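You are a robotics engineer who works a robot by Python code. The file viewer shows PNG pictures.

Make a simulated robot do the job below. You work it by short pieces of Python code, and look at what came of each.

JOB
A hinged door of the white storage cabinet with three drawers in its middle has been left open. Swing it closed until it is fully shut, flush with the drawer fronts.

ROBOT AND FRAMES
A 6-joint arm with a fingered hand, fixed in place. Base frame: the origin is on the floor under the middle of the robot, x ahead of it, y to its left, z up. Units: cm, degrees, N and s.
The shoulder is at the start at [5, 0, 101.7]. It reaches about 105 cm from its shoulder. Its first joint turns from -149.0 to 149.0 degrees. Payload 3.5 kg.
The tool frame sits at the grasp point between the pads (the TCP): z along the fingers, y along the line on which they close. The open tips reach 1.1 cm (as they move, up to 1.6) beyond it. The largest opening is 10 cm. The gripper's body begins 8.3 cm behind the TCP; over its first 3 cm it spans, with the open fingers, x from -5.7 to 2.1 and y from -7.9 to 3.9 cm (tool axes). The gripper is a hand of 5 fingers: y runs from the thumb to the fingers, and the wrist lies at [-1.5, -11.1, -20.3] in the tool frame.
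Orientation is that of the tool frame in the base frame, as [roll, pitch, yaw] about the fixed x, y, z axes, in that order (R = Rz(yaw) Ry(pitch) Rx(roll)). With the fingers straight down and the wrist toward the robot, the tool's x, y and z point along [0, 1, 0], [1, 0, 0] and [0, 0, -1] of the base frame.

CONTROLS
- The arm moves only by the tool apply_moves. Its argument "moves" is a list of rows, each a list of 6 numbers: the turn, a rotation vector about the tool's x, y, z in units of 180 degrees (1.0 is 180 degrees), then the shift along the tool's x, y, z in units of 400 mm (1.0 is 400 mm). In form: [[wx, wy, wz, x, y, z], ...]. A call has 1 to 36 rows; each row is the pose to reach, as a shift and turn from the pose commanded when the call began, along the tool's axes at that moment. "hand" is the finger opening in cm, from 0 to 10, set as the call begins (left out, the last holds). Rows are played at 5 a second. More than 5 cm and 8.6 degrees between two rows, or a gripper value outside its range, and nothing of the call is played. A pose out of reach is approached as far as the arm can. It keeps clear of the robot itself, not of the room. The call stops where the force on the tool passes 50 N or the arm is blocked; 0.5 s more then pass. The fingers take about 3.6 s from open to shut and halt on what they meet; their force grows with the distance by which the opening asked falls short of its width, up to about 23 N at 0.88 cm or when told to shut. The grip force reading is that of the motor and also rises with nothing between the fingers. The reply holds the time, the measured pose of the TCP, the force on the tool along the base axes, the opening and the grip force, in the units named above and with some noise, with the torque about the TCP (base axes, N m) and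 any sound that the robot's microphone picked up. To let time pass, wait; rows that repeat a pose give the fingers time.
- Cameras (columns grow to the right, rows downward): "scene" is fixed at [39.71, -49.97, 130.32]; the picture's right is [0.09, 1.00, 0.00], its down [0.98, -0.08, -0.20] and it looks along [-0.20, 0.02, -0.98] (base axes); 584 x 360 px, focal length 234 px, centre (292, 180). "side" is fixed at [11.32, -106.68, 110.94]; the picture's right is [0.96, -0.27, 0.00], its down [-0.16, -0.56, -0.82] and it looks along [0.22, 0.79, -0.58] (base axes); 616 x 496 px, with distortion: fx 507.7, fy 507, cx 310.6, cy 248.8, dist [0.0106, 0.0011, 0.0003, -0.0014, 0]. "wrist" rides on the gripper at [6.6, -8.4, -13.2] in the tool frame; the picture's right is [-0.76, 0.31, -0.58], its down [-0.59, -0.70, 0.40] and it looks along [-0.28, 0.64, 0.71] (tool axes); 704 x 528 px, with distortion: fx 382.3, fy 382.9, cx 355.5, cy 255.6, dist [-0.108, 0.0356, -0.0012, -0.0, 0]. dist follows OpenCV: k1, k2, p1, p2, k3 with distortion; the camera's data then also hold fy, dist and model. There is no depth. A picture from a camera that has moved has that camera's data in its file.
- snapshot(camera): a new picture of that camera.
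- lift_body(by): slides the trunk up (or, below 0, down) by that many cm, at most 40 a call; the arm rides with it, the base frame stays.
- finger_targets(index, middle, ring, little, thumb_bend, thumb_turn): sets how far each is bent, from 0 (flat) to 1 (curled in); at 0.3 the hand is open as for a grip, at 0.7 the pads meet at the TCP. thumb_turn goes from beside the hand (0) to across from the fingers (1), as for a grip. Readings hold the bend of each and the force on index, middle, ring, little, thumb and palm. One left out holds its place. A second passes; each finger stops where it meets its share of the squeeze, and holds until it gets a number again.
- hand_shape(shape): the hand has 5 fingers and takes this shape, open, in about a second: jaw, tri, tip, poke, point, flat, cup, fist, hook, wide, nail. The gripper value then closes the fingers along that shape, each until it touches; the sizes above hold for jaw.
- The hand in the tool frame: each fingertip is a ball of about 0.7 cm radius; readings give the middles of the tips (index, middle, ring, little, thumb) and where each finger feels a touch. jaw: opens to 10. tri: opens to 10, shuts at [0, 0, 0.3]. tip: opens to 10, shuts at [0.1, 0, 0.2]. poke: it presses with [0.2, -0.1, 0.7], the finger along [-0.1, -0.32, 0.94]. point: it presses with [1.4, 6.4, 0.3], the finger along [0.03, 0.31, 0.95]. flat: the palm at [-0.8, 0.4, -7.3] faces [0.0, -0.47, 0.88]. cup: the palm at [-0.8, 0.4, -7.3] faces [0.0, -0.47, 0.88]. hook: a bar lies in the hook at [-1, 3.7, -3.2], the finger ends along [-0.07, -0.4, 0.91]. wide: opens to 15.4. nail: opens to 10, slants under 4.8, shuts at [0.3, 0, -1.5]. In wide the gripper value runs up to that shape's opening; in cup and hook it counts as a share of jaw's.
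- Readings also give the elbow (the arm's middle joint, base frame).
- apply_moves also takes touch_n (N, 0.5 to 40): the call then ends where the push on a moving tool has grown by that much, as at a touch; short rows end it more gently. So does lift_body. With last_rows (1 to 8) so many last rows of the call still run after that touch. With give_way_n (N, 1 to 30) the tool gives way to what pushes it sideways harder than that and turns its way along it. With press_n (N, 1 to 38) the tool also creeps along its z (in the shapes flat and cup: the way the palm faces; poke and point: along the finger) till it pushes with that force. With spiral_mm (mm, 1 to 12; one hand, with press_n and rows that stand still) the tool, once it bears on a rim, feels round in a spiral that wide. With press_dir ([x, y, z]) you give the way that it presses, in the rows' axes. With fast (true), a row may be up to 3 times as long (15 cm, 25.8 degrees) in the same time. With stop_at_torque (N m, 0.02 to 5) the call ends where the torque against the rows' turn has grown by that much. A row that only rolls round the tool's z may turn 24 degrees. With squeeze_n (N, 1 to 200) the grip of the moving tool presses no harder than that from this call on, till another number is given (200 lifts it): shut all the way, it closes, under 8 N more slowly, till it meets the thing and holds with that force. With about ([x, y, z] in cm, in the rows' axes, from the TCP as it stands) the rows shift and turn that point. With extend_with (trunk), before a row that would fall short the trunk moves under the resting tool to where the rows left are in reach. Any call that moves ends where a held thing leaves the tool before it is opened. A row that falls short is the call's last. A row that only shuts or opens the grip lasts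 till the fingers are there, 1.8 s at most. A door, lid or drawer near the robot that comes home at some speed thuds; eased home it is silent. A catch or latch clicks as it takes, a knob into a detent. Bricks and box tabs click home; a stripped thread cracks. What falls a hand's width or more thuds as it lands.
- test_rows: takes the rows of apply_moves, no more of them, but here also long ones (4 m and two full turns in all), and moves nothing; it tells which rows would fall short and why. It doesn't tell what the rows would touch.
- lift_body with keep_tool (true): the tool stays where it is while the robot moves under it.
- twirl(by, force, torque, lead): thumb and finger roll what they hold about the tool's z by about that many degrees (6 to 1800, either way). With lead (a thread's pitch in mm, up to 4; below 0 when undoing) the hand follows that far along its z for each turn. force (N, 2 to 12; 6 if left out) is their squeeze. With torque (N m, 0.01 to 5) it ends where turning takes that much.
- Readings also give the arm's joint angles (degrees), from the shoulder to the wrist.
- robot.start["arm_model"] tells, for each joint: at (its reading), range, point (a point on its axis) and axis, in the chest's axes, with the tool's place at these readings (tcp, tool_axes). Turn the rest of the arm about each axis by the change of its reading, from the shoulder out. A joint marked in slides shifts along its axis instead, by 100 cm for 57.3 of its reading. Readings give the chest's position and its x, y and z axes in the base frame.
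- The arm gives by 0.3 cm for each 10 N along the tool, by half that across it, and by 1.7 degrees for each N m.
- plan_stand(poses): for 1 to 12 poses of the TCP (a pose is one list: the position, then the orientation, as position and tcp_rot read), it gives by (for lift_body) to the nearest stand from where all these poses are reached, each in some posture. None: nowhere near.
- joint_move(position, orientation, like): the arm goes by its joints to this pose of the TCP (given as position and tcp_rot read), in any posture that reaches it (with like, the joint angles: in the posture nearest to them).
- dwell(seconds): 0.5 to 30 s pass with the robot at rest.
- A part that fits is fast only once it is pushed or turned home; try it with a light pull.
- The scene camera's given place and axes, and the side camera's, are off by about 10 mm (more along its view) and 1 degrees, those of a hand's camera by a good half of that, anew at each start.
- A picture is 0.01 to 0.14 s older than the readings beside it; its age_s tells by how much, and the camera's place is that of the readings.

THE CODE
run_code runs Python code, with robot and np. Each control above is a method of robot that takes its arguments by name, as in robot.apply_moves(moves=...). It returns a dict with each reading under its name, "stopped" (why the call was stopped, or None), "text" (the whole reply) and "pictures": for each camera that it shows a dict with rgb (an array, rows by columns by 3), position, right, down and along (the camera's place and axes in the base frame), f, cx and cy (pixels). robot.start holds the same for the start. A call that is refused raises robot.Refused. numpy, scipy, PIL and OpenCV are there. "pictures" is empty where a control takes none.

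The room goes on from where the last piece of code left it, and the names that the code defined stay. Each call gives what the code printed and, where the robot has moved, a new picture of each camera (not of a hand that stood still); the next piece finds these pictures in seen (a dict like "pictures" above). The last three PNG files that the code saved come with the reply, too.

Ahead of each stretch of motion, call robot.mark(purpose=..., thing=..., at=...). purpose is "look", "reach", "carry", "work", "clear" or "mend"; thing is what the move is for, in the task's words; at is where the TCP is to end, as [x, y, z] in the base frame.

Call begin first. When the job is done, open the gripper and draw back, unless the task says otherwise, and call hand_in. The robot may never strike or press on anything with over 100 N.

Request:
begin()

```text
The code runs in /workdir/runs/start0.
time: 0.0
position: [4.95, -51.51, 82.3]
tcp_rot: [180.0, 0.0, 90.0]
ft_force: [-0.5, -0.7, -0.4]
torque: [0.02, -0.03, -0.02]
width: 10.0
finger_force: 0.0
shape: jaw
bend: [0.3, 0.3, 0.3, 0.3, 0.3, 0.98]
finger forces: [0.0, 0.0, 0.0, 0.0, 0.0, 0.0]
fingertips: [[0.59, 5.51, -0.02], [-1.13, 5.67, 0.4], [-2.83, 5.78, -0.03], [-4.31, 5.33, -2.05], [-0.02, -5.82, 0.32]]
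joint angles: [101.8, 90.9, 0.0, 3.5, 36.5, -97.8, -98.9]
elbow: [-3.75, -43.2, 102.25]
trunk travel left (down, up): [-51.2, 19.8]
chest position: [0.0, -0.01, 101.63]
chest axes: [[1.0, 0.0004, 0.0008], [-0.0004, 1.0, 0.0006], [-0.0008, -0.0006, 1.0]]
at 0 s; pictures: scene, wrist, side
```

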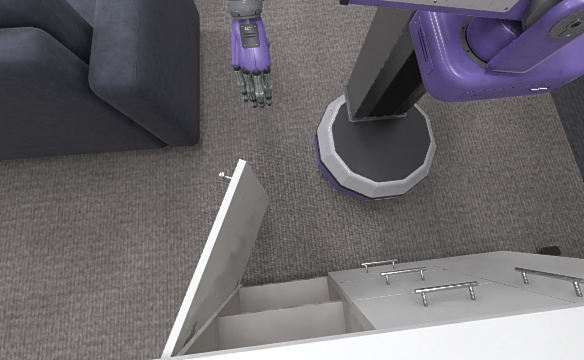

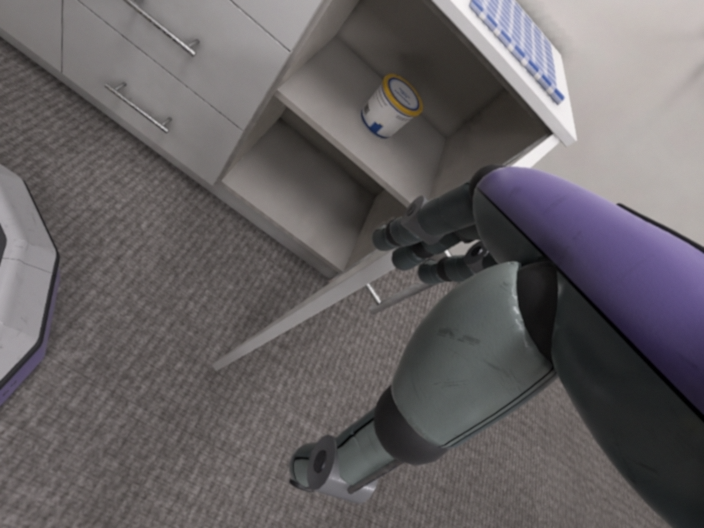

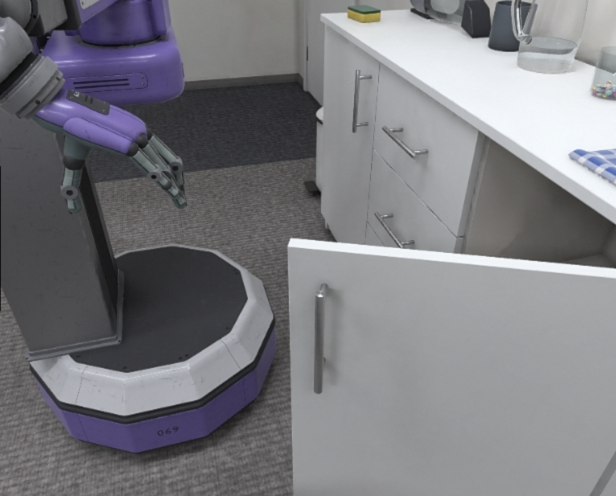

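```python
from PIL import Image
import cv2
S=robot.start
print(S.keys())
for k,v in S['pictures'].items():
    print(k,{a:b for a,b in v.items() if a!='rgb'})
    im=Image.fromarray(v['rgb']); im=im.resize((im.width*2,im.height*2),Image.LANCZOS); im.save(f'{k}0.png')
print(S['arm_model'])
```

```text
dict_keys(['stopped', 'text', 'time', 'position', 'tcp_rot', 'ft_force', 'torque', 'width', 'finger_force', 'shape', 'bend', 'finger forces', 'fingertips', 'joint angles', 'elbow', 'trunk travel left (down, up)', 'chest position', 'chest axes', 'pictures', 'arm_model'])
scene {'position': array([ 39.71, -49.97, 130.32]), 'right': array([0.0866, 0.9962, 0.    ]), 'down': array([ 0.9764, -0.0848, -0.1984]), 'along': array([-0.1977,  0.0172, -0.9801]), 'f': 233.6, 'cx': 292.0, 'cy': 180.0, 'age_s': 0.088}
wrist {'position': array([ -3.43, -44.8 ,  95.35]), 'right': array([ 0.3072, -0.7575,  0.5761]), 'down': array([-0.7033, -0.5885, -0.3987]), 'along': array([ 0.641 , -0.2826, -0.7135]), 'f': 382.3, 'cx': 355.5, 'cy': 255.6, 'fy': 382.9, 'dist': array([-0.108 ,  0.0356, -0.0012, -0.    ,  0.    ]), 'model': 'radial', 'age_s': 0.092}
side {'position': array([  11.32, -106.68,  110.94]), 'right': array([ 0.9629, -0.27  ,  0.    ]), 'down': array([-0.1557, -0.5555, -0.8168]), 'along': array([ 0.2205,  0.7865, -0.5769]), 'f': 507.7, 'cx': 310.6, 'cy': 248.8, 'fy': 507.0, 'dist': array([ 0.0106,  0.0011,  0.0003, -0.0014,  0.    ]), 'model': 'radial', 'age_s': 0.075}
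{'at': [101.76, 90.93, 0.0, 3.5, 36.47, -97.81, -98.9], 'range': [[-147.0, 147.0], [38.0, 138.0], [0.0, 0.0], [0.0, 19.0], [-164.0, 164.0], [-115.0, 115.0], [-172.0, 172.0]], 'point': [[5.07, 0.05, -12.97], [5.08, 0.06, 0.03], [-2.25, -35.18, 0.64], [-3.9, -43.11, 0.78], [-3.9, -43.11, 0.78], [-5.94, -52.9, 0.95], [-2.04, -52.9, -4.25]], 'axis': [[-0.0008, -0.0006, -1.0], [-0.979, 0.2037, 0.0006], [0.0, 0.0, 0.0], [-0.2037, -0.9789, 0.017], [-0.2037, -0.9789, 0.017], [-0.7897, 0.154, -0.5938], [0.601, -0.0001, -0.7993]], 'slides': [False, False, False, True, False, False, False], 'tcp': [5.16, -51.4, -19.36], 'tool_axes': [[-0.0004, 1.0, -0.0005], [1.0, 0.0004, -0.0011], [-0.0011, -0.0005, -1.0]]}
at 0 s; pictures: scene0.png, wrist0.png, side0.png
```

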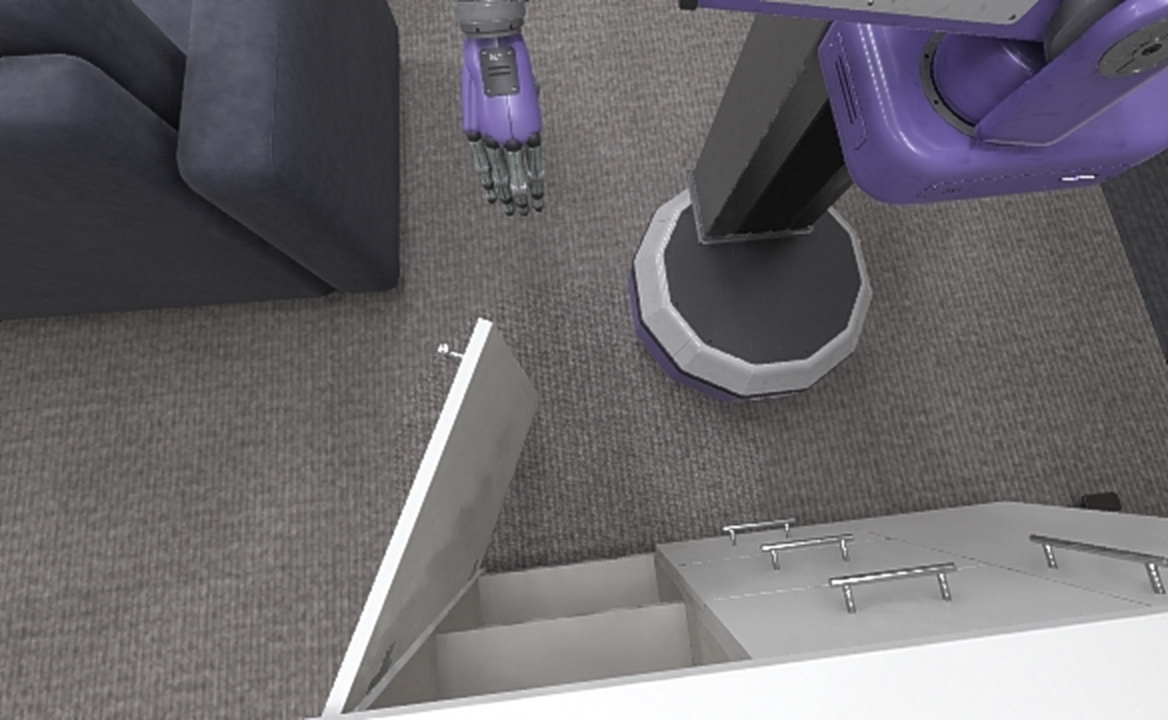

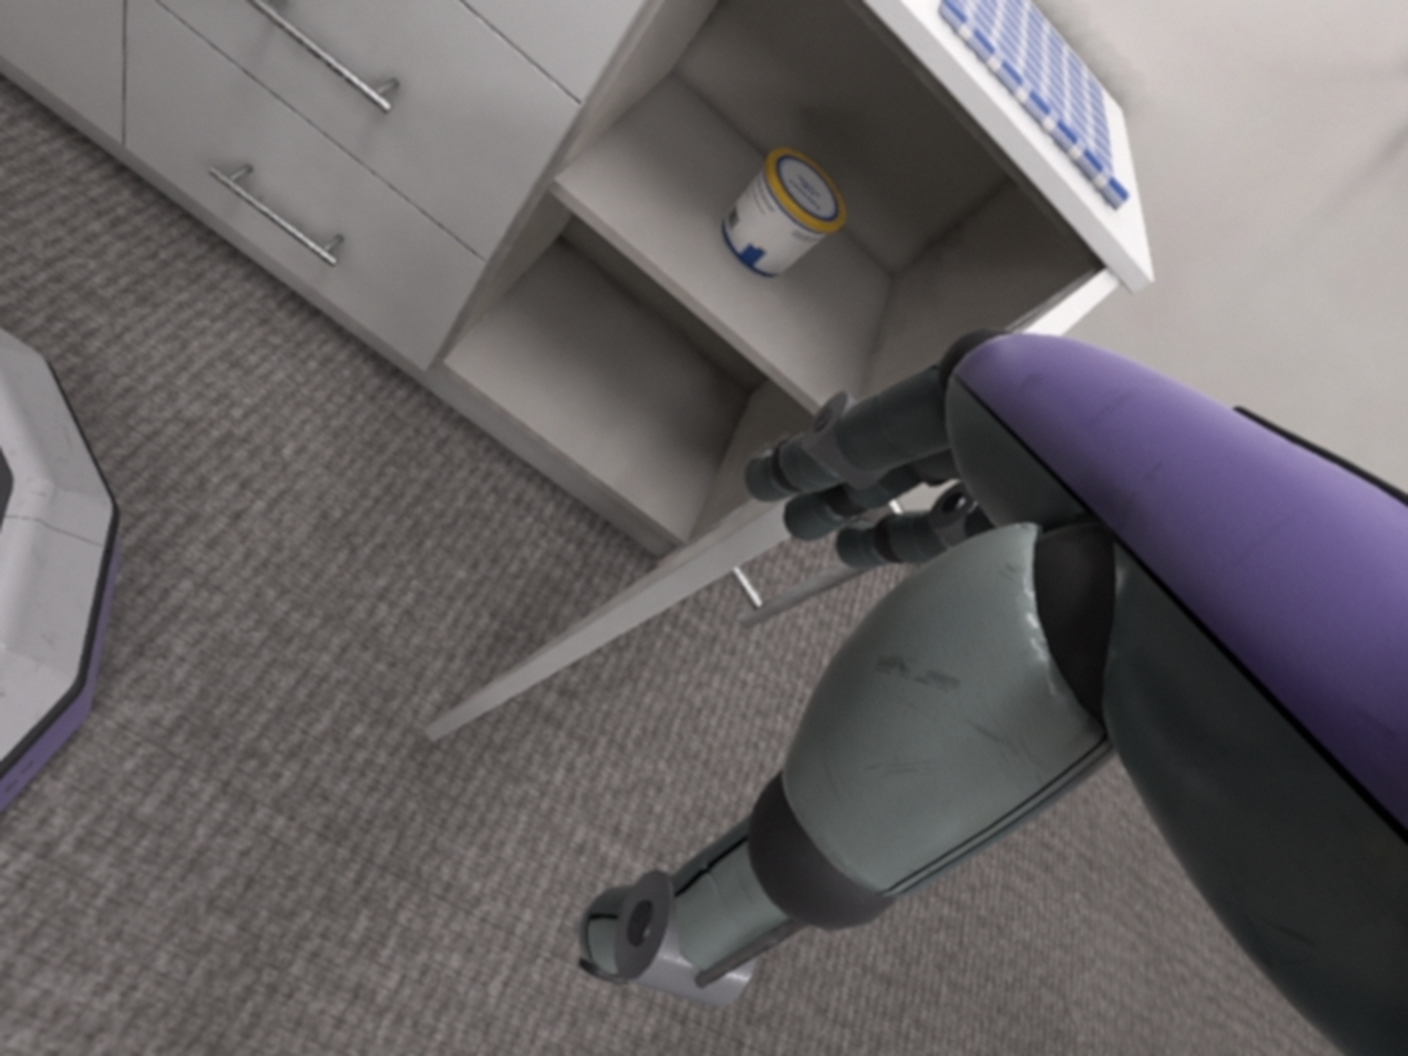

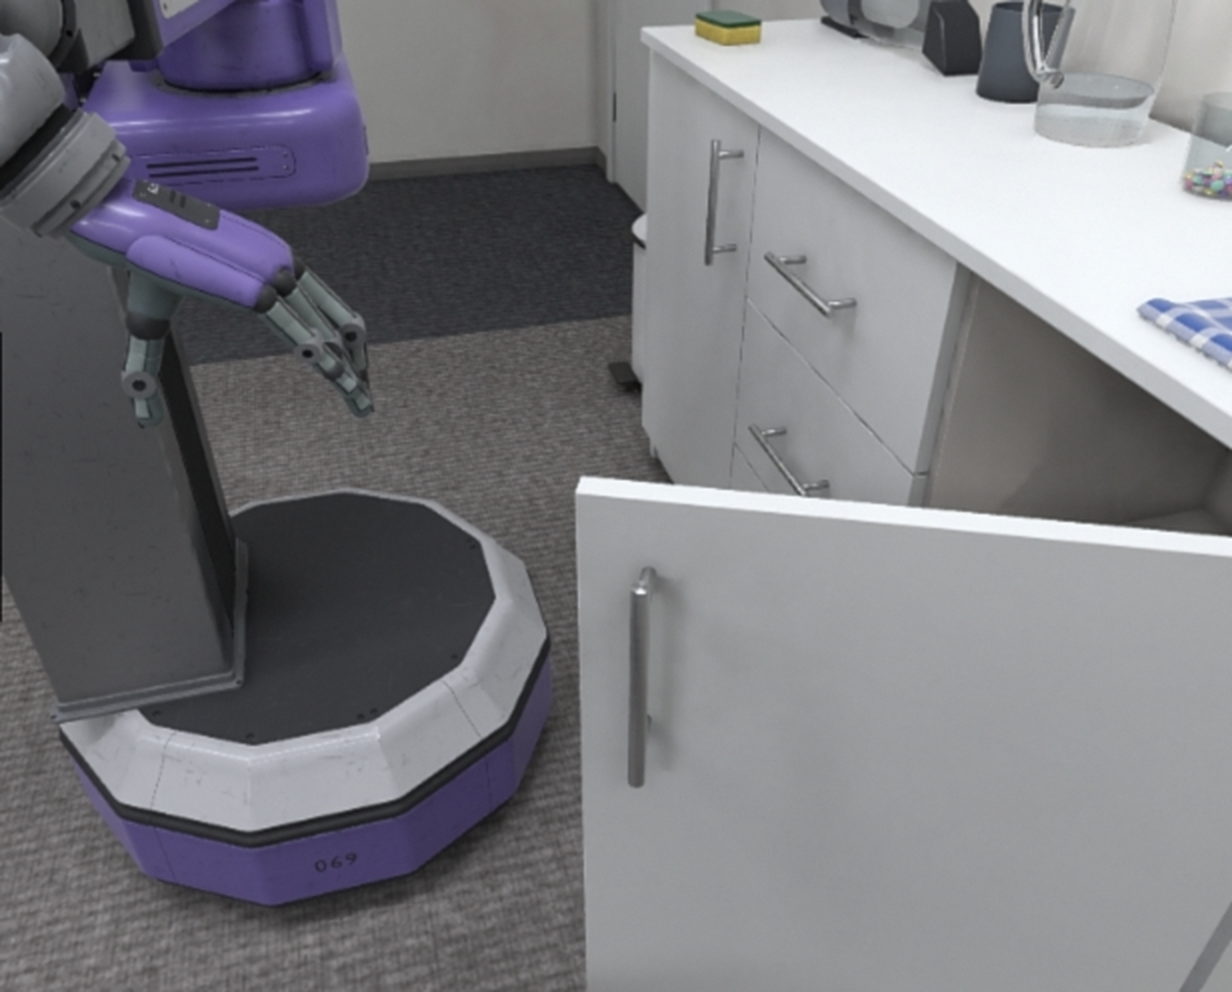

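```python
P0=S['pictures']
def ray(c,u,v):
    K=np.array([[c['f'],0,c['cx']],[0,c.get('fy',c['f']),c['cy']],[0,0,1.]])
    d=np.array(c.get('dist',np.zeros(5)),float)
    p=cv2.undistortPoints(np.array([[[u,v]]],float),K,d)[0,0]
    r=p[0]*np.array(c['right'])+p[1]*np.array(c['down'])+np.array(c['along'])
    return np.array(c['position'],float),r/np.linalg.norm(r)
def proj(c,X):
    K=np.array([[c['f'],0,c['cx']],[0,c.get('fy',c['f']),c['cy']],[0,0,1.]])
    d=np.array(c.get('dist',np.zeros(5)),float)
    X=np.atleast_2d(np.array(X,float))-c['position']
    Q=np.stack([X@c['right'],X@c['down'],X@c['along']],1)
    return cv2.projectPoints(Q,np.zeros(3),np.zeros(3),K,d)[0][:,0]
def tri(obs,P=P0,s=2):
    A=np.zeros((3,3));b=np.zeros(3);R=[]
    for k,(u,v) in obs.items():
        o,r=ray(P[k],(u+.5)/s-.5,(v+.5)/s-.5);M=np.eye(3)-np.outer(r,r);A+=M;b+=M@o;R.append((o,M))
    X=np.linalg.solve(A,b)
    return X.round(1),[round(float(np.linalg.norm(M@(X-o))),2) for o,M in R]
def onz(c,u,v,z,s=2):
    o,r=ray(c,(u+.5)/s-.5,(v+.5)/s-.5);return (o+r*(z-o[2])/r[2]).round(1)
pts={
'top outer':dict(scene=(478,318),side=(577,492)),
'top inner':dict(scene=(492,322),side=(581,477)),
'handle top':dict(scene=(443,348),side=(640,592)),
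'handle bot':dict(wrist=(745,624),side=(636,783)),
'bottom free':dict(wrist=(427,733),scene=(540,400)),
'h1 r':dict(scene=(832,582),side=(829,310)),
'h1 l':dict(scene=(955,567),side=(768,256)),
'h2 r':dict(scene=(762,548),wrist=(388,108)),
'h2 l':dict(scene=(852,537),side=(752,427)),
'h3 r':dict(scene=(724,529),wrist=(335,262)),
'h3 l':dict(scene=(794,521),wrist=(211,170)),
'gap12 r':dict(scene=(705,600),wrist=(580,102),side=(917,473)),
'gap23 r':dict(scene=(676,566),wrist=(486,261)),
'bot r':dict(scene=(656,546),wrist=(425,371)),
'hinge top outer':dict(scene=(325,714),wrist=(1120,284)),
'h1 post r':dict(scene=(852,610),side=(853,302)),
'h1 post l':dict(scene=(947,598),side=(803,260)),
}
for k,o in pts.items(): print(k,*tri(o))
```

```text
top outer [ 22.3 -60.8  77.8] [0.73, 0.73]
top inner [ 22.9 -59.2  77.7] [0.71, 0.71]
handle top [ 24.6 -66.   74.2] [0.77, 0.77]
handle bot [ 24.1 -65.1  57.7] [0.22, 0.22]
bottom free [ 24.1 -60.2   3.3] [0.63, 0.63]
h1 r [ 57.9 -20.   66.7] [0.23, 0.23]
h1 l [57.8 -3.7 66.3] [0.09, 0.09]
h2 r [ 58.2 -19.5  43.5] [0.76, 0.76]
h2 l [57.6 -4.1 43.5] [0.26, 0.26]
h3 r [ 58.5 -19.5  20.3] [0.69, 0.69]
h3 l [58.1 -3.5 20.4] [0.84, 0.84]
gap12 r [ 62.5 -33.4  54.7] [0.45, 0.63, 0.23]
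gap23 r [ 62.7 -33.3  31.6] [0.47, 0.47]
bot r [ 63.2 -33.6   7.9] [0.64, 0.64]
hinge top outer [ 62.5 -78.   77.9] [0.21, 0.21]
h1 post r [ 61.6 -17.9  66.2] [0.14, 0.14]
h1 post l [61.4 -5.5 66.1] [0.09, 0.09]
at 0 s; pictures: none, as the robot has not moved
```

```python
from scipy.spatial.transform import Rotation as Rot, Slerp
print('sofa',onz(P0['scene'],398,290,0),onz(P0['scene'],275,200,58))
R0=np.array([[0,1,0],[1,0,0],[0,0,-1.]])
AX=np.array([0,0.601,0.799])
def Rof(h,p,ro=0): return Rot.from_euler('z',h,degrees=True).as_matrix()@Rot.from_euler('y',-p,degrees=True).as_matrix()@R0@Rot.from_rotvec(AX*np.radians(ro)).as_matrix()
H=np.array([62.2,-77.8,0]); W=43.8; TH0=66.8
def un(th):
    t=np.radians(th);return np.array([-np.sin(t),np.cos(t),0]),np.array([-np.cos(t),-np.sin(t),0])
tips=np.array(S['fingertips'])
def chain(ps,r,name):
    out=[]
    for a,b in zip(ps[:-1],ps[1:]):
        for t in np.linspace(0,1,4,endpoint=False): out.append((np.array(a)*(1-t)+np.array(b)*t,r,name))
    return out
body=[]
body+=chain([(0.8,5.6,-2.2),(1.0,5.0,-4.6),(1.2,2.6,-8.6),(1,0,-10)],1.1,'index')
body+=chain([(-1.1,5.7,-2.0),(-1.1,5.0,-4.6),(-1,2.6,-8.6),(-1,0,-10)],1.1,'middle')
body+=chain([(-4.3,5.3,-4),(-4.5,4.3,-6),(-4.7,2,-9),(-4.7,0,-10)],1.1,'little')
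body+=chain([(0,-5.8,0.3),(0,-5.9,-2.5),(0,-5.5,-6)],1.1,'thumb')+chain([(0,-5.5,-6),(0.3,-4,-11)],2,'thumb')
body+=[(np.array([x,y,z]),0.3,'palm') for x in(-5.7,2.1) for y in(-7.9,-2,3.9) for z in(-8.3,-11.3)]
body+=[(np.array([6.6,-8.4,-13.2]),3,'cam'),(np.array([-1.5,-11.1,-20.3]),6,'wrist')]
def dbox(p,lo,hi):
    d=np.maximum(np.maximum(lo-p,p-hi),0);return np.linalg.norm(d)
def clear(pos,R,th,withtips=False):
    u,n=un(th);res={}
    for q,r,name in body+([(t,0.7,'tip') for t in tips] if withtips else []):
        X=pos+R@q;L=np.array([(X-H)@u,(X-H)@n,X[2]])
        for k,d in(('door',dbox(L,np.array([0,-1.8,8]),np.array([W,0,77.8]))),('handle',dbox(L,np.array([39,0,57.7]),np.array([40.6,4.3,74.3]))),('top',dbox(X,np.array([59.5,-80,78]),np.array([110,60,81])))):
            if k not in res or d-r<res[k][0]: res[k]=(round(d-r,1),name)
    res['reach']=round(float(np.linalg.norm(pos+R@np.array([-1.5,-11.1,-20.3])-np.array([5.08,0,101.7]))),1)
    return res
def contact(th,R,r,z,gap=0):
    # TCP such that the middle tip is at radius r, height z, and the leading fingertip is gap off the face
    u,n=un(th);pos=H+u*r+np.array([0,0,z])-R@tips[1]
    m=min((pos+R@t-H)@n for t in tips)
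    return pos+n*(0.7+gap-m)
for h,p,ro,r,z in [(25,15,0,31,71),(20,20,0,31,71),(20,20,20,31,71),(20,25,20,31,71),(18,25,30,31,71),(22,20,15,30,71),(25,20,15,32,71),(25,10,15,31,71)]:
    R=Rof(h,p,ro);pos=contact(TH0,R,r,z);print((h,p,ro,r,z),pos.round(1),R[:,2].round(2),clear(pos,R,TH0),clear(contact(TH0,R,r,z,2),R,TH0)['reach'])
for h,p,ro,r,z in [(0,40,0,31,70),(0,50,0,31,70),(0,45,0,32,69)]:
    R=Rof(h,p,ro);pos=contact(0,R,r,z);print((h,p,ro,r,z),pos.round(1),clear(pos,R,0))
```

```text
sofa [ -12.4 -100.4    0. ] [ -7.1 -98.6  58. ]
(25, 15, 0, 31, 71) [ 27.5 -68.4  69.9] [ 0.23  0.11 -0.97] {'door': (np.float64(-0.2), 'index'), 'handle': (np.float64(3.6), 'palm'), 'top': (np.float64(25.5), 'little'), 'reach': 78.5} 80.2
(20, 20, 0, 31, 71) [ 27.5 -68.   69.4] [ 0.32  0.12 -0.94] {'door': (np.float64(-0.1), 'index'), 'handle': (np.float64(2.8), 'palm'), 'top': (np.float64(26.2), 'little'), 'reach': 77.5} 79.3
(20, 20, 20, 31, 71) [ 27.3 -66.7  70. ] [ 0.27  0.32 -0.91] {'door': (np.float64(0.3), 'index'), 'handle': (np.float64(0.6), 'thumb'), 'top': (np.float64(26.5), 'middle'), 'reach': 77.3} 79.0
(20, 25, 20, 31, 71) [ 27.4 -66.6  69.5] [ 0.34  0.34 -0.87] {'door': (np.float64(0.4), 'index'), 'handle': (np.float64(0.3), 'thumb'), 'top': (np.float64(26.6), 'middle'), 'reach': 78.0} 79.8
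(18, 25, 30, 31, 71) [ 27.5 -65.8  70. ] [ 0.35  0.43 -0.84] {'door': (np.float64(0.6), 'index'), 'handle': (np.float64(0.2), 'thumb'), 'top': (np.float64(26.7), 'middle'), 'reach': 77.1} 78.8
(22, 20, 15, 30, 71) [ 28.2 -67.6  69.8] [ 0.27  0.28 -0.92] {'door': (np.float64(0.2), 'index'), 'handle': (np.float64(1.4), 'thumb'), 'top': (np.float64(25.5), 'middle'), 'reach': 78.6} 80.3
(25, 20, 15, 32, 71) [ 26.4 -67.   69.8] [ 0.25  0.29 -0.92] {'door': (np.float64(0.2), 'index'), 'handle': (np.float64(2.0), 'thumb'), 'top': (np.float64(27.1), 'little'), 'reach': 78.7} 80.4
(25, 10, 15, 31, 71) [ 27.2 -67.5  70.7] [ 0.1   0.22 -0.97] {'door': (np.float64(-0.1), 'index'), 'handle': (np.float64(2.3), 'thumb'), 'top': (np.float64(25.7), 'little'), 'reach': 77.7} 79.4
(0, 40, 0, 31, 70) [ 56.9 -45.7  66.7] {'door': (np.float64(1.1), 'middle'), 'handle': (np.float64(4.8), 'index'), 'top': (np.float64(3.8), 'index'), 'reach': 62.0}
(0, 50, 0, 31, 70) [ 57.5 -45.7  65.9] {'door': (np.float64(1.4), 'middle'), 'handle': (np.float64(4.8), 'index'), 'top': (np.float64(4.6), 'little'), 'reach': 63.9}
(0, 45, 0, 32, 69) [ 57.2 -44.7  65.3] {'door': (np.float64(1.3), 'middle'), 'handle': (np.float64(3.8), 'index'), 'top': (np.float64(5.2), 'little'), 'reach': 62.6}
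at 0 s; pictures: none, as the robot has not moved
```

```python
def rows_from(p0,Rc,poses):
    return [list(map(float,np.r_[Rot.from_matrix(Rc.T@R).as_rotvec()/np.pi, Rc.T@(p-p0)/40])) for p,R in poses]
cur_p=np.array([5.0,-51.5,82.3]);cur_R=R0.copy()
Ra=Rof(22,22,0);pa=contact(TH0,Ra,30.5,71.5,2.0);print(pa)
B=[cur_p,cur_p+np.array([4,-10,0]),pa+np.array([-7,-2.5,8]),pa]
N=16;sl=Slerp([0,1],Rot.from_matrix([cur_R,Ra]))
app=[]
for i in range(1,N+1):
    t=i/N;s=t*t*(3-2*t)
    p=(1-s)**3*B[0]+3*s*(1-s)**2*B[1]+3*s*s*(1-s)*B[2]+s**3*B[3]
    R=sl(s).as_matrix();app.append((p,R));print(i,p.round(1),clear(p,R,TH0,True))
rows=rows_from(cur_p,cur_R,app)
def sweep_pose(th,gap=0):
    f=np.clip(1-th/TH0,0,1)
    R=Rof(22*(1-f**2),22+26*f,0)
    return contact(th,R,30.5+0.5*f,71.5-2*f,gap),R
print(robot.test_rows(moves=rows+rows_from(cur_p,cur_R,[sweep_pose(t) for t in np.linspace(TH0,-2,18)]))['text'])
for t in np.linspace(TH0,0,10):
    p,R=sweep_pose(t);print(round(t),p.round(1),clear(p,R,t))
```

```text
[ 27.27416522 -70.15880853  69.74685416]
1 [  5.1 -51.8  82.3] {'door': (np.float64(12.6), 'tip'), 'handle': (np.float64(16.9), 'tip'), 'top': (np.float64(47.7), 'middle'), 'reach': 54.6}
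2 [  5.6 -52.8  82.3] {'door': (np.float64(11.9), 'tip'), 'handle': (np.float64(16.2), 'tip'), 'top': (np.float64(47.3), 'middle'), 'reach': 55.6}
3 [  6.3 -54.3  82.2] {'door': (np.float64(10.7), 'tip'), 'handle': (np.float64(15.2), 'tip'), 'top': (np.float64(46.6), 'middle'), 'reach': 57.3}
4 [  7.4 -56.2  82. ] {'door': (np.float64(9.2), 'tip'), 'handle': (np.float64(13.6), 'tip'), 'top': (np.float64(45.5), 'middle'), 'reach': 59.5}
5 [  8.8 -58.5  81.6] {'door': (np.float64(7.6), 'tip'), 'handle': (np.float64(11.7), 'tip'), 'top': (np.float64(44.0), 'tip'), 'reach': 62.0}
6 [ 10.6 -60.9  81. ] {'door': (np.float64(5.9), 'tip'), 'handle': (np.float64(9.5), 'tip'), 'top': (np.float64(42.2), 'tip'), 'reach': 64.8}
7 [ 12.7 -63.3  80.1] {'door': (np.float64(4.5), 'tip'), 'handle': (np.float64(7.3), 'tip'), 'top': (np.float64(40.0), 'tip'), 'reach': 67.6}
8 [ 15.  -65.5  79. ] {'door': (np.float64(3.7), 'tip'), 'handle': (np.float64(5.2), 'tip'), 'top': (np.float64(37.7), 'tip'), 'reach': 70.4}
9 [ 17.4 -67.4  77.7] {'door': (np.float64(3.9), 'tip'), 'handle': (np.float64(3.8), 'tip'), 'top': (np.float64(35.3), 'tip'), 'reach': 73.0}
10 [ 19.7 -68.9  76.3] {'door': (np.float64(4.1), 'tip'), 'handle': (np.float64(2.8), 'tip'), 'top': (np.float64(33.0), 'tip'), 'reach': 75.3}
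11 [ 21.9 -69.9  74.7] {'door': (np.float64(3.9), 'index'), 'handle': (np.float64(2.6), 'tip'), 'top': (np.float64(30.9), 'tip'), 'reach': 77.1}
12 [ 23.7 -70.4  73.2] {'door': (np.float64(3.6), 'index'), 'handle': (np.float64(3.5), 'index'), 'top': (np.float64(29.1), 'tip'), 'reach': 78.5}
13 [ 25.2 -70.5  71.9] {'door': (np.float64(3.1), 'index'), 'handle': (np.float64(4.0), 'index'), 'top': (np.float64(27.8), 'tip'), 'reach': 79.4}
14 [ 26.3 -70.4  70.8] {'door': (np.float64(2.6), 'index'), 'handle': (np.float64(4.1), 'index'), 'top': (np.float64(26.9), 'tip'), 'reach': 80.0}
15 [ 27.  -70.2  70. ] {'door': (np.float64(2.1), 'index'), 'handle': (np.float64(3.9), 'index'), 'top': (np.float64(26.4), 'tip'), 'reach': 80.3}
16 [ 27.3 -70.2  69.7] {'door': (np.float64(2.0), 'tip'), 'handle': (np.float64(3.9), 'index'), 'top': (np.float64(26.2), 'tip'), 'reach': 80.4}
every row is in reach
fingertips at the last pose, as now bent (base frame): [[62.3, -45.0, 69.6], [62.7, -46.7, 69.5], [62.4, -48.4, 69.7], [60.6, -49.9, 70.8], [54.9, -45.6, 61.0]]
67 [ 28.1 -68.3  69.7] {'door': (np.float64(-0.0), 'index'), 'handle': (np.float64(3.1), 'thumb'), 'top': (np.float64(25.7), 'little'), 'reach': 78.7}
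59 [ 29.8 -64.4  69.3] {'door': (np.float64(0.1), 'index'), 'handle': (np.float64(3.4), 'index'), 'top': (np.float64(24.3), 'little'), 'reach': 75.5}
52 [ 32.  -60.8  68.8] {'door': (np.float64(0.3), 'index'), 'handle': (np.float64(3.3), 'index'), 'top': (np.float64(22.4), 'little'), 'reach': 72.5}
45 [ 34.7 -57.4  68.3] {'door': (np.float64(0.4), 'index'), 'handle': (np.float64(3.4), 'index'), 'top': (np.float64(20.2), 'little'), 'reach': 69.8}
37 [ 37.9 -54.3  67.8] {'door': (np.float64(0.6), 'index'), 'handle': (np.float64(3.5), 'index'), 'top': (np.float64(17.5), 'middle'), 'reach': 67.5}
30 [ 41.4 -51.6  67.3] {'door': (np.float64(0.7), 'index'), 'handle': (np.float64(3.8), 'index'), 'top': (np.float64(14.5), 'middle'), 'reach': 65.6}
22 [ 45.1 -49.4  66.9] {'door': (np.float64(0.9), 'index'), 'handle': (np.float64(4.1), 'index'), 'top': (np.float64(11.5), 'middle'), 'reach': 64.3}
15 [ 49.  -47.7  66.4] {'door': (np.float64(1.2), 'middle'), 'handle': (np.float64(4.4), 'index'), 'top': (np.float64(8.6), 'middle'), 'reach': 63.5}
7 [ 53.1 -46.4  66. ] {'door': (np.float64(1.3), 'middle'), 'handle': (np.float64(4.6), 'index'), 'top': (np.float64(6.4), 'little'), 'reach': 63.3}
0 [ 57.4 -45.7  65.6] {'door': (np.float64(1.4), 'middle'), 'handle': (np.float64(4.8), 'index'), 'top': (np.float64(4.9), 'little'), 'reach': 63.7}
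at 0 s; pictures: scene, wrist, side
```

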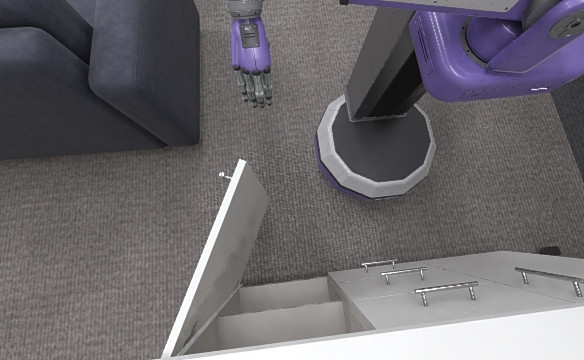

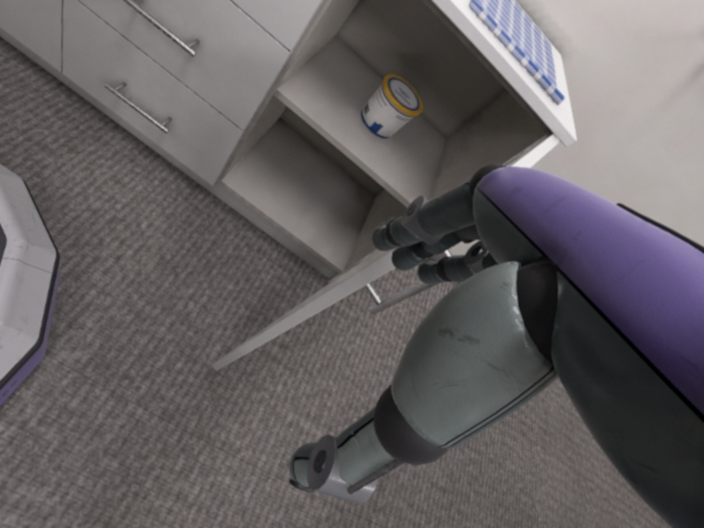

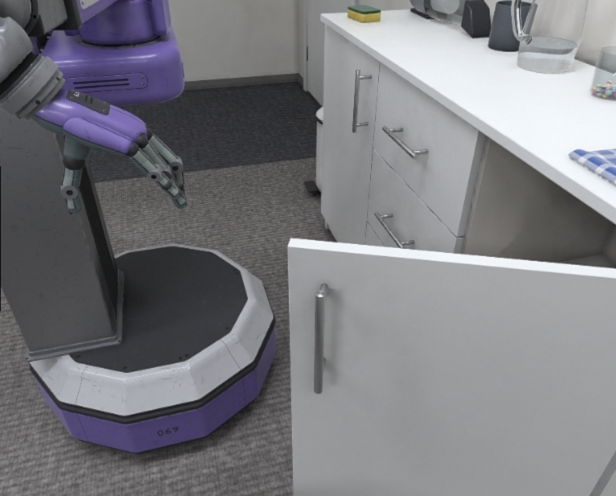

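```python
B=[cur_p,cur_p+np.array([4,-10,0]),pa+np.array([-7,-3.5,9.5]),pa]
app=[]
for i in range(1,N+1):
    t=i/N;s=t*t*(3-2*t)
    p=(1-s)**3*B[0]+3*s*(1-s)**2*B[1]+3*s*s*(1-s)*B[2]+s**3*B[3]
    app.append((p,sl(s).as_matrix()))
print(min(clear(p,R,TH0,True)['handle'][0] for p,R in app),max(clear(p,R,TH0,True)['reach'] for p,R in app))
robot.mark(purpose='reach',thing='open door of the white storage cabinet',at=[float(x) for x in pa.round(1)])
r=robot.apply_moves(moves=rows_from(cur_p,cur_R,app))
print(r['text'])
if not r['stopped']: cur_p,cur_R=app[-1]
```

```text
3.2 80.4
time: 4.2
position: [27.48, -70.06, 69.71]
tcp_rot: [158.0, 0.1, 112.0]
ft_force: [0.3, 0.4, -0.3]
torque: [-0.01, 0.03, -0.01]
width: 10.0
finger_force: 0.1
shape: jaw
bend: [0.3, 0.3, 0.3, 0.3, 0.3, 0.98]
finger forces: [0.1, 0.0, 0.0, 0.0, 0.1, 0.0]
fingertips: [[0.59, 5.51, -0.02], [-1.13, 5.67, 0.4], [-2.83, 5.78, -0.03], [-4.31, 5.33, -2.05], [-0.02, -5.82, 0.32]]
joint angles: [85.3, 77.6, 0.0, 18.4, 55.6, -98.0, -109.8]
elbow: [10.76, -68.28, 86.66]
joints allow a turn about the tool's z of: [230.0, 0.0]
trunk travel left (down, up): [-51.2, 19.8]
chest position: [-0.07, -0.02, 101.65]
chest axes: [[1.0, 0.0, 0.0004], [0.0, 1.0, 0.0011], [-0.0004, -0.0011, 1.0]]
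at 4 s; pictures: scene, wrist, side
```

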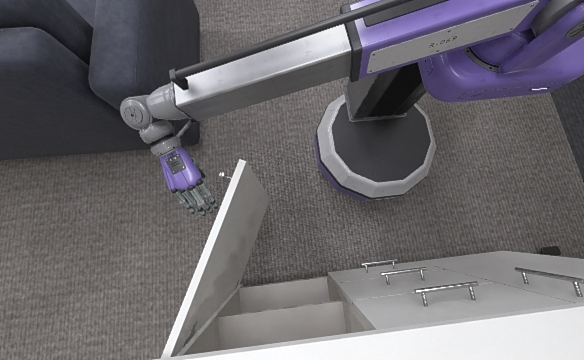

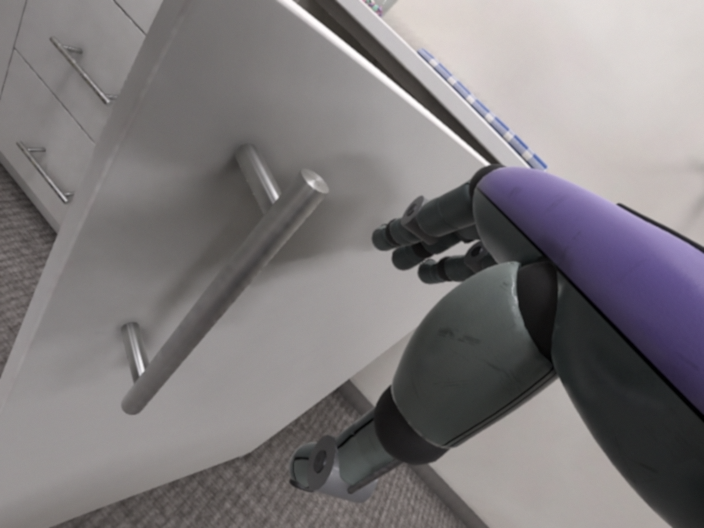

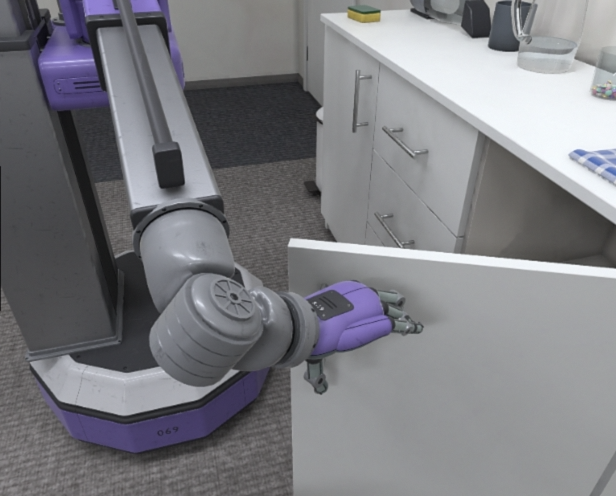

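```python
P1=dict(w0=P0['wrist'],w1=seen['wrist'],side=P0['side'],scene=P0['scene'])
print('handle top',tri(dict(w1=(315,181),side=(320,296),scene=(221.5,174)),P1,1),'bot',tri(dict(w1=(131,408),w0=(372.5,312),side=(318,391.5)),P1,1))
TH1=6.5
v=np.interp(np.arange(34),[0,5,13,24,33],[0.5,0.55,1.45,1.45,0.45])
L=2+np.radians(TH0-TH1)*30.7
s=np.cumsum(v)/v.sum()*L
sw=[sweep_pose(TH0,2-x) if x<2 else sweep_pose(TH0-np.degrees((x-2)/30.7)) for x in s]
rows=rows_from(cur_p,cur_R,sw)
robot.mark(purpose='work',thing='open door of the white storage cabinet',at=[float(x) for x in sw[-1][0].round(1)])
r=robot.apply_moves(moves=rows)
print(r['text'])
if not r['stopped']: cur_p,cur_R=sw[-1]
print(cur_p)
```

```text
handle top (array([ 24.6, -65.6,  74.1]), [0.5, 0.65, 0.97]) bot (array([ 24.2, -65.2,  57.7]), [0.15, 0.17, 0.27])
time: 11.5
position: [53.84, -46.06, 66.1]
tcp_rot: [134.5, -0.1, 94.2]
ft_force: [-0.4, 0.2, 0.5]
torque: [0.04, -0.01, 0.03]
width: 9.94
finger_force: 0.0
shape: jaw
bend: [0.3, 0.3, 0.3, 0.3, 0.28, 0.98]
finger forces: [0.0, 0.0, 0.0, 0.1, 0.1, 0.0]
fingertips: [[0.59, 5.51, -0.02], [-1.13, 5.67, 0.4], [-2.83, 5.78, -0.03], [-4.31, 5.33, -2.05], [-0.02, -5.82, 0.32]]
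joint angles: [61.5, 62.4, 0.0, 8.7, 94.5, -65.1, -116.8]
elbow: [27.66, -41.65, 77.1]
joints allow a turn about the tool's z of: [70.0, -80.0]
trunk travel left (down, up): [-51.2, 19.8]
chest position: [0.05, -0.09, 101.61]
chest axes: [[1.0, 0.0, -0.0001], [0.0, 1.0, 0.0005], [0.0001, -0.0005, 1.0]]
heard: click
[ 53.66978573 -46.30239648  65.93307075]
at 11 s; pictures: scene, wrist, side
```

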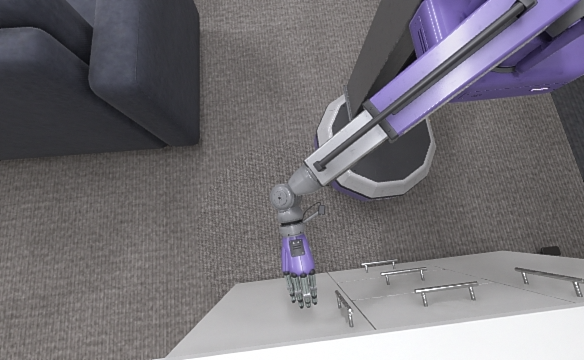

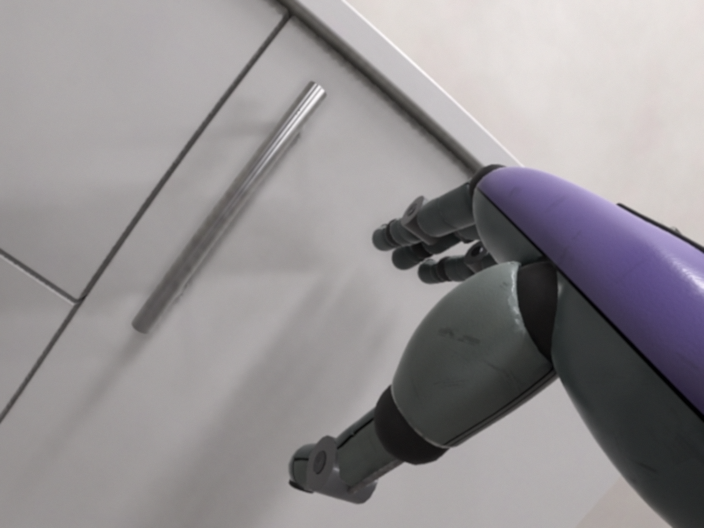

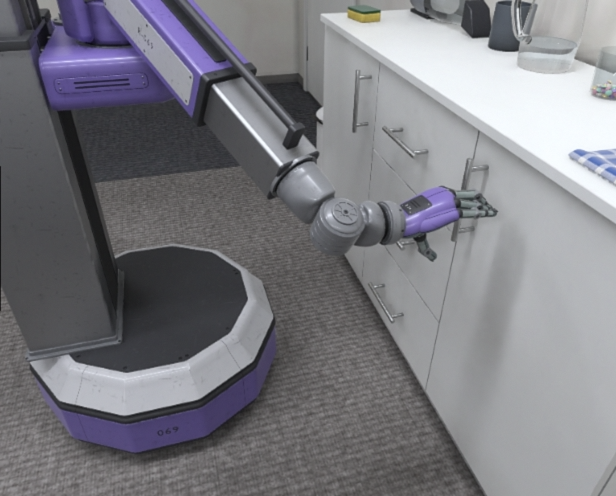

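```python
P2=dict(seen)
def crop(k,box,z,name,P=P2):
    im=Image.fromarray(P[k]['rgb']).crop(box);im.resize((im.width*z,im.height*z),Image.BICUBIC).save(name)
crop('scene',(220,240,500,360),5,'a.png')
crop('side',(340,100,540,496),4,'b.png')
crop('wrist',(0,0,400,440),3,'c.png')
```

```text
at 11 s; pictures: a.png, b.png, c.png
```

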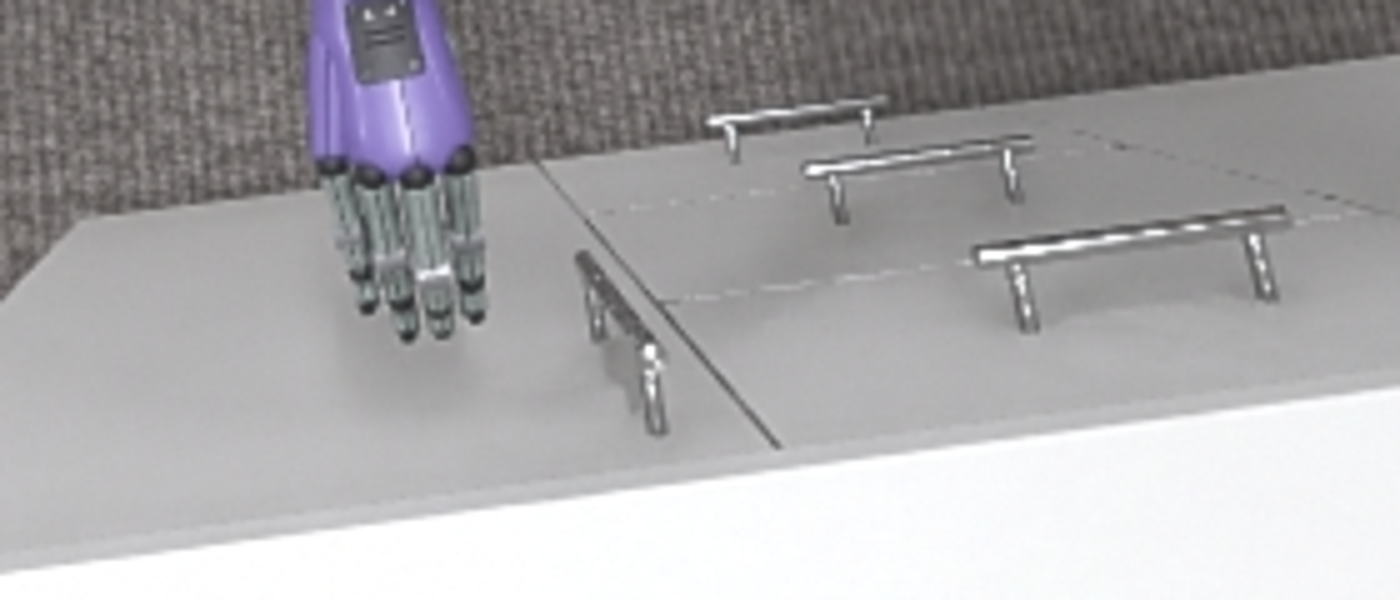

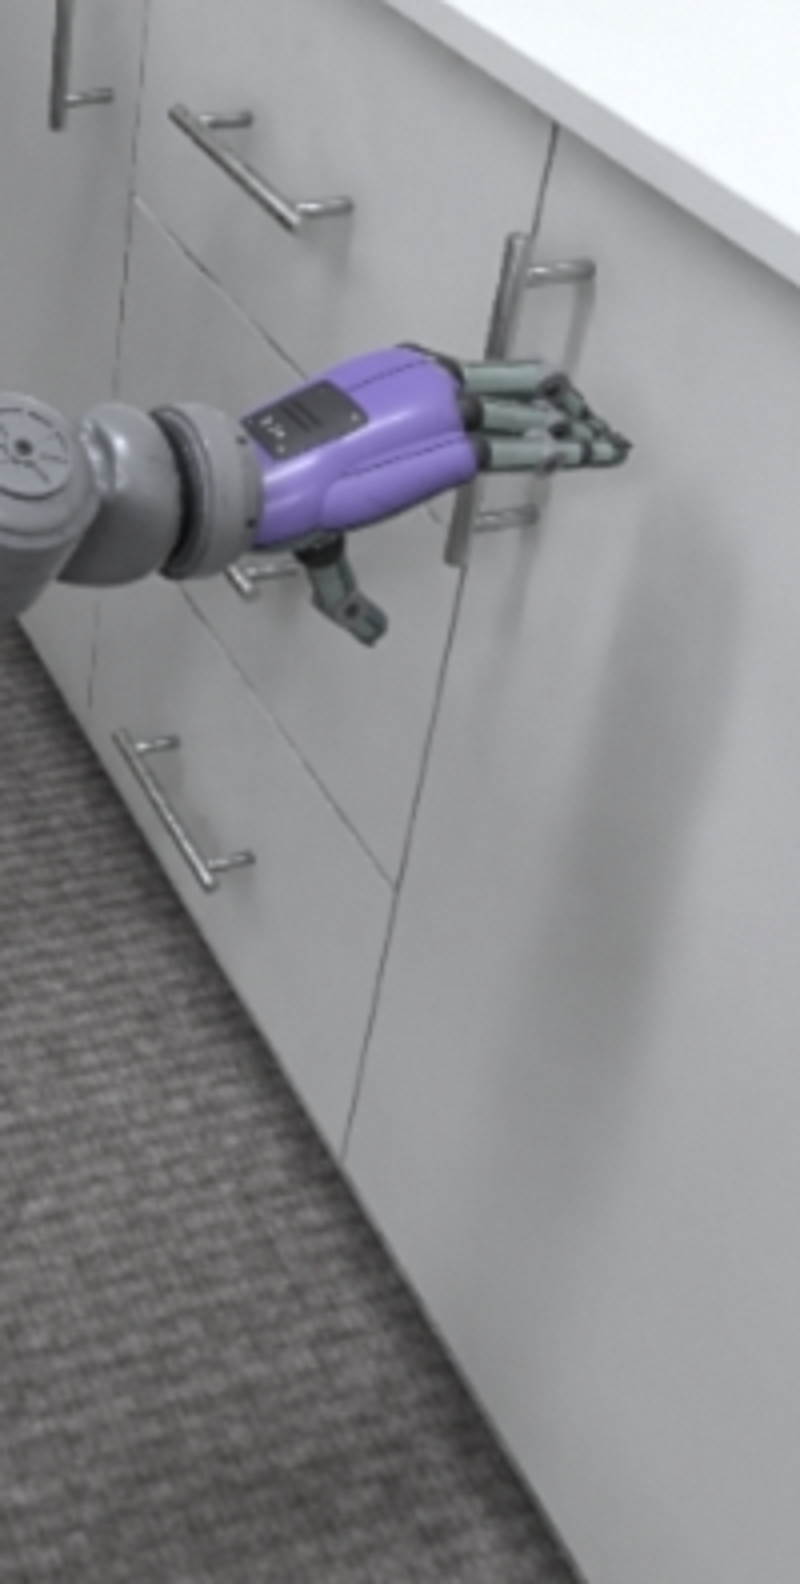

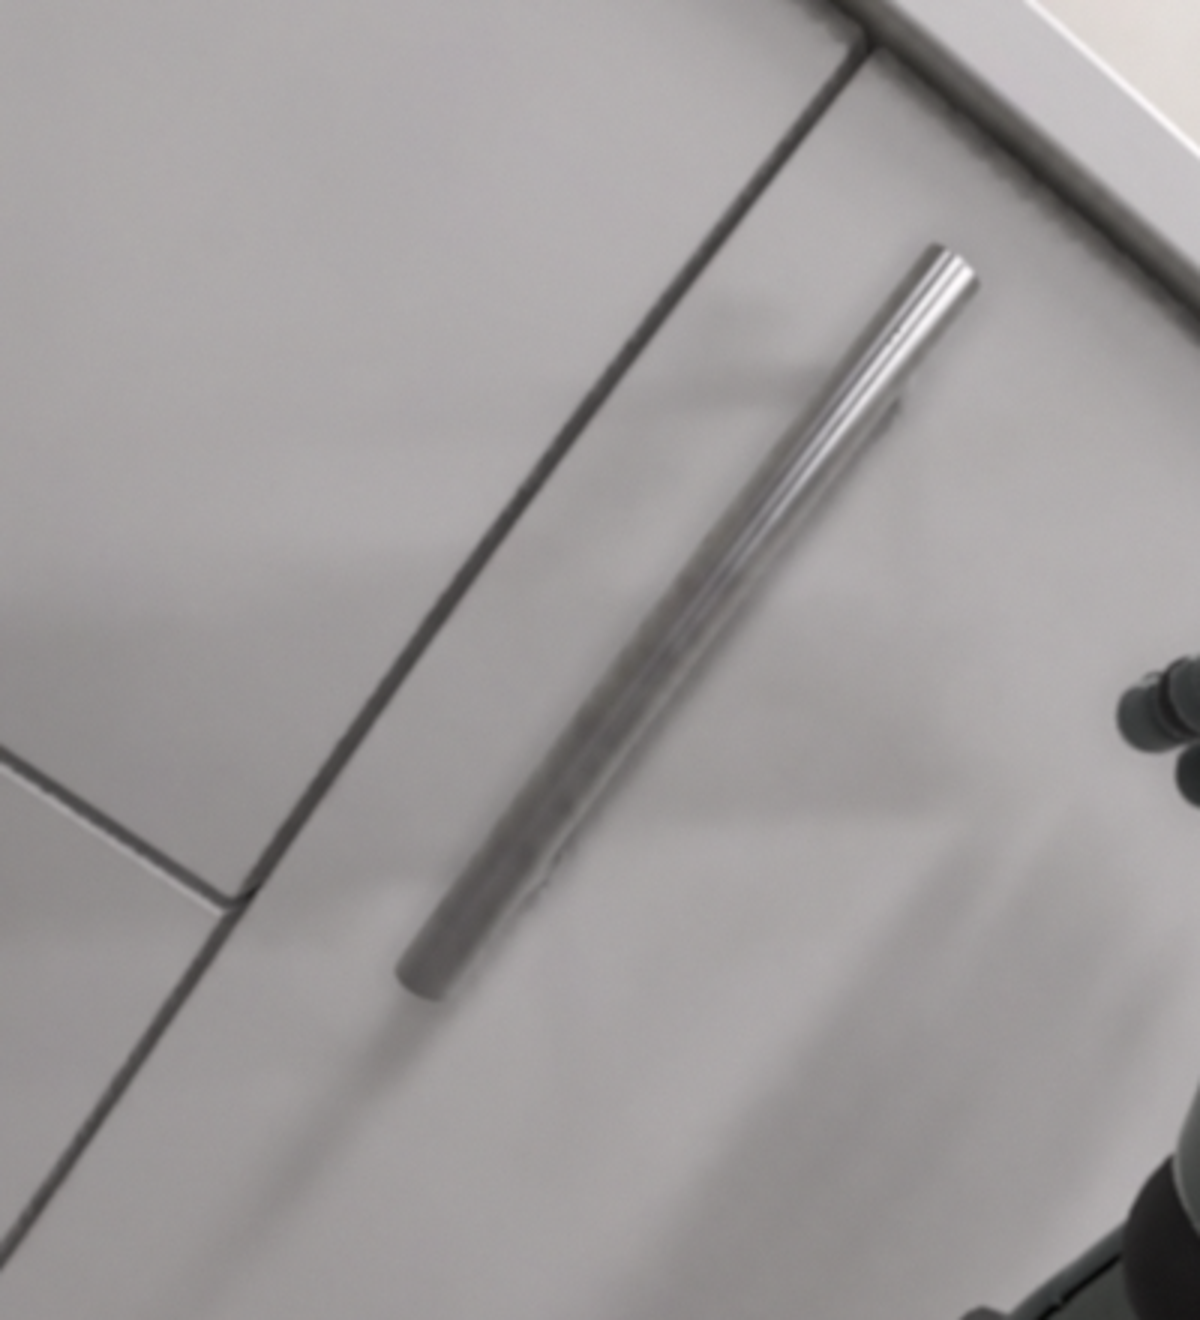

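```python
def A(u,v): return (220+(u+.5)/5-.5,240+(v+.5)/5-.5)
def Bq(u,v): return (340+(u+.5)/4-.5,100+(v+.5)/4-.5)
m={}
for k,a,b in [('door post top',(657,430),(592,269)),('door post low',(599,339),(535,514)),('drawer post r',(1029,328),(351,206)),('drawer post l',(1269,298),(250,118)),('low drawer post',(735,160),(253,859))]:
    m[k]=tri(dict(scene=A(*a),side=Bq(*b)),P2,1);print(k,*m[k])
if abs(m['door post top'][0][0]-m['drawer post r'][0][0])<0.5:
    d=np.array([-16,-2,3.]);back=[(cur_p+d*(t*t*(3-2*t)),cur_R) for t in np.linspace(0,1,9)[1:]]
    rows=rows_from(cur_p,cur_R,back)
    tt=robot.test_rows(moves=rows)['text'];print(tt)
    if tt.startswith('every row'):
        robot.mark(purpose='clear',thing='shut door of the white storage cabinet',at=[float(x) for x in back[-1][0].round(1)])
        r=robot.apply_moves(moves=rows);print(r['text'])
        cur_p,cur_R=back[-1]
```

```text
door post top [ 62.3 -38.5  72.1] [0.24, 0.24]
door post low [ 62.3 -38.6  59.6] [0.37, 0.37]
drawer post r [ 61.8 -18.   66.2] [0.09, 0.09]
drawer post l [61.5 -5.7 66.3] [0.04, 0.04]
low drawer post [ 61.5 -18.4  20.2] [0.36, 0.36]
at 11 s; pictures: none, as the robot has not moved
```

```python
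d=np.array([-16,-2,3.]);back=[(cur_p+d*(t*t*(3-2*t)),cur_R) for t in np.linspace(0,1,9)[1:]]
rows=rows_from(cur_p,cur_R,back)
tt=robot.test_rows(moves=rows)['text'];print(tt)
if tt.startswith('every row'):
    robot.mark(purpose='clear',thing='shut door of the white storage cabinet',at=[float(x) for x in back[-1][0].round(1)])
    r=robot.apply_moves(moves=rows);print(r['text'])
    cur_p,cur_R=back[-1]
```

```text
every row is in reach
fingertips at the last pose, as now bent (base frame): [[41.6, -47.4, 72.8], [42.1, -49.0, 72.7], [41.9, -50.8, 72.9], [40.3, -52.4, 74.1], [33.9, -48.5, 64.5]]
time: 13.9
position: [37.67, -48.26, 68.95]
tcp_rot: [134.5, -0.1, 94.3]
ft_force: [0.7, 0.4, 0.4]
torque: [0.04, -0.02, -0.03]
width: 9.94
finger_force: 0.0
shape: jaw
bend: [0.3, 0.3, 0.3, 0.3, 0.28, 0.98]
finger forces: [0.0, 0.0, 0.0, 0.0, 0.0, 0.0]
fingertips: [[0.59, 5.51, -0.02], [-1.13, 5.67, 0.4], [-2.83, 5.78, -0.03], [-4.31, 5.33, -2.05], [-0.02, -5.82, 0.32]]
joint angles: [78.3, 63.2, 0.0, 6.1, 86.7, -79.9, -116.0]
elbow: [13.95, -42.38, 79.9]
joints allow a turn about the tool's z of: [60.0, -70.0]
trunk travel left (down, up): [-51.2, 19.8]
chest position: [0.01, -0.1, 101.61]
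chest axes: [[1.0, 0.0, 0.0002], [0.0, 1.0, 0.0006], [-0.0002, -0.0006, 1.0]]
at 14 s; pictures: scene, wrist, side
```

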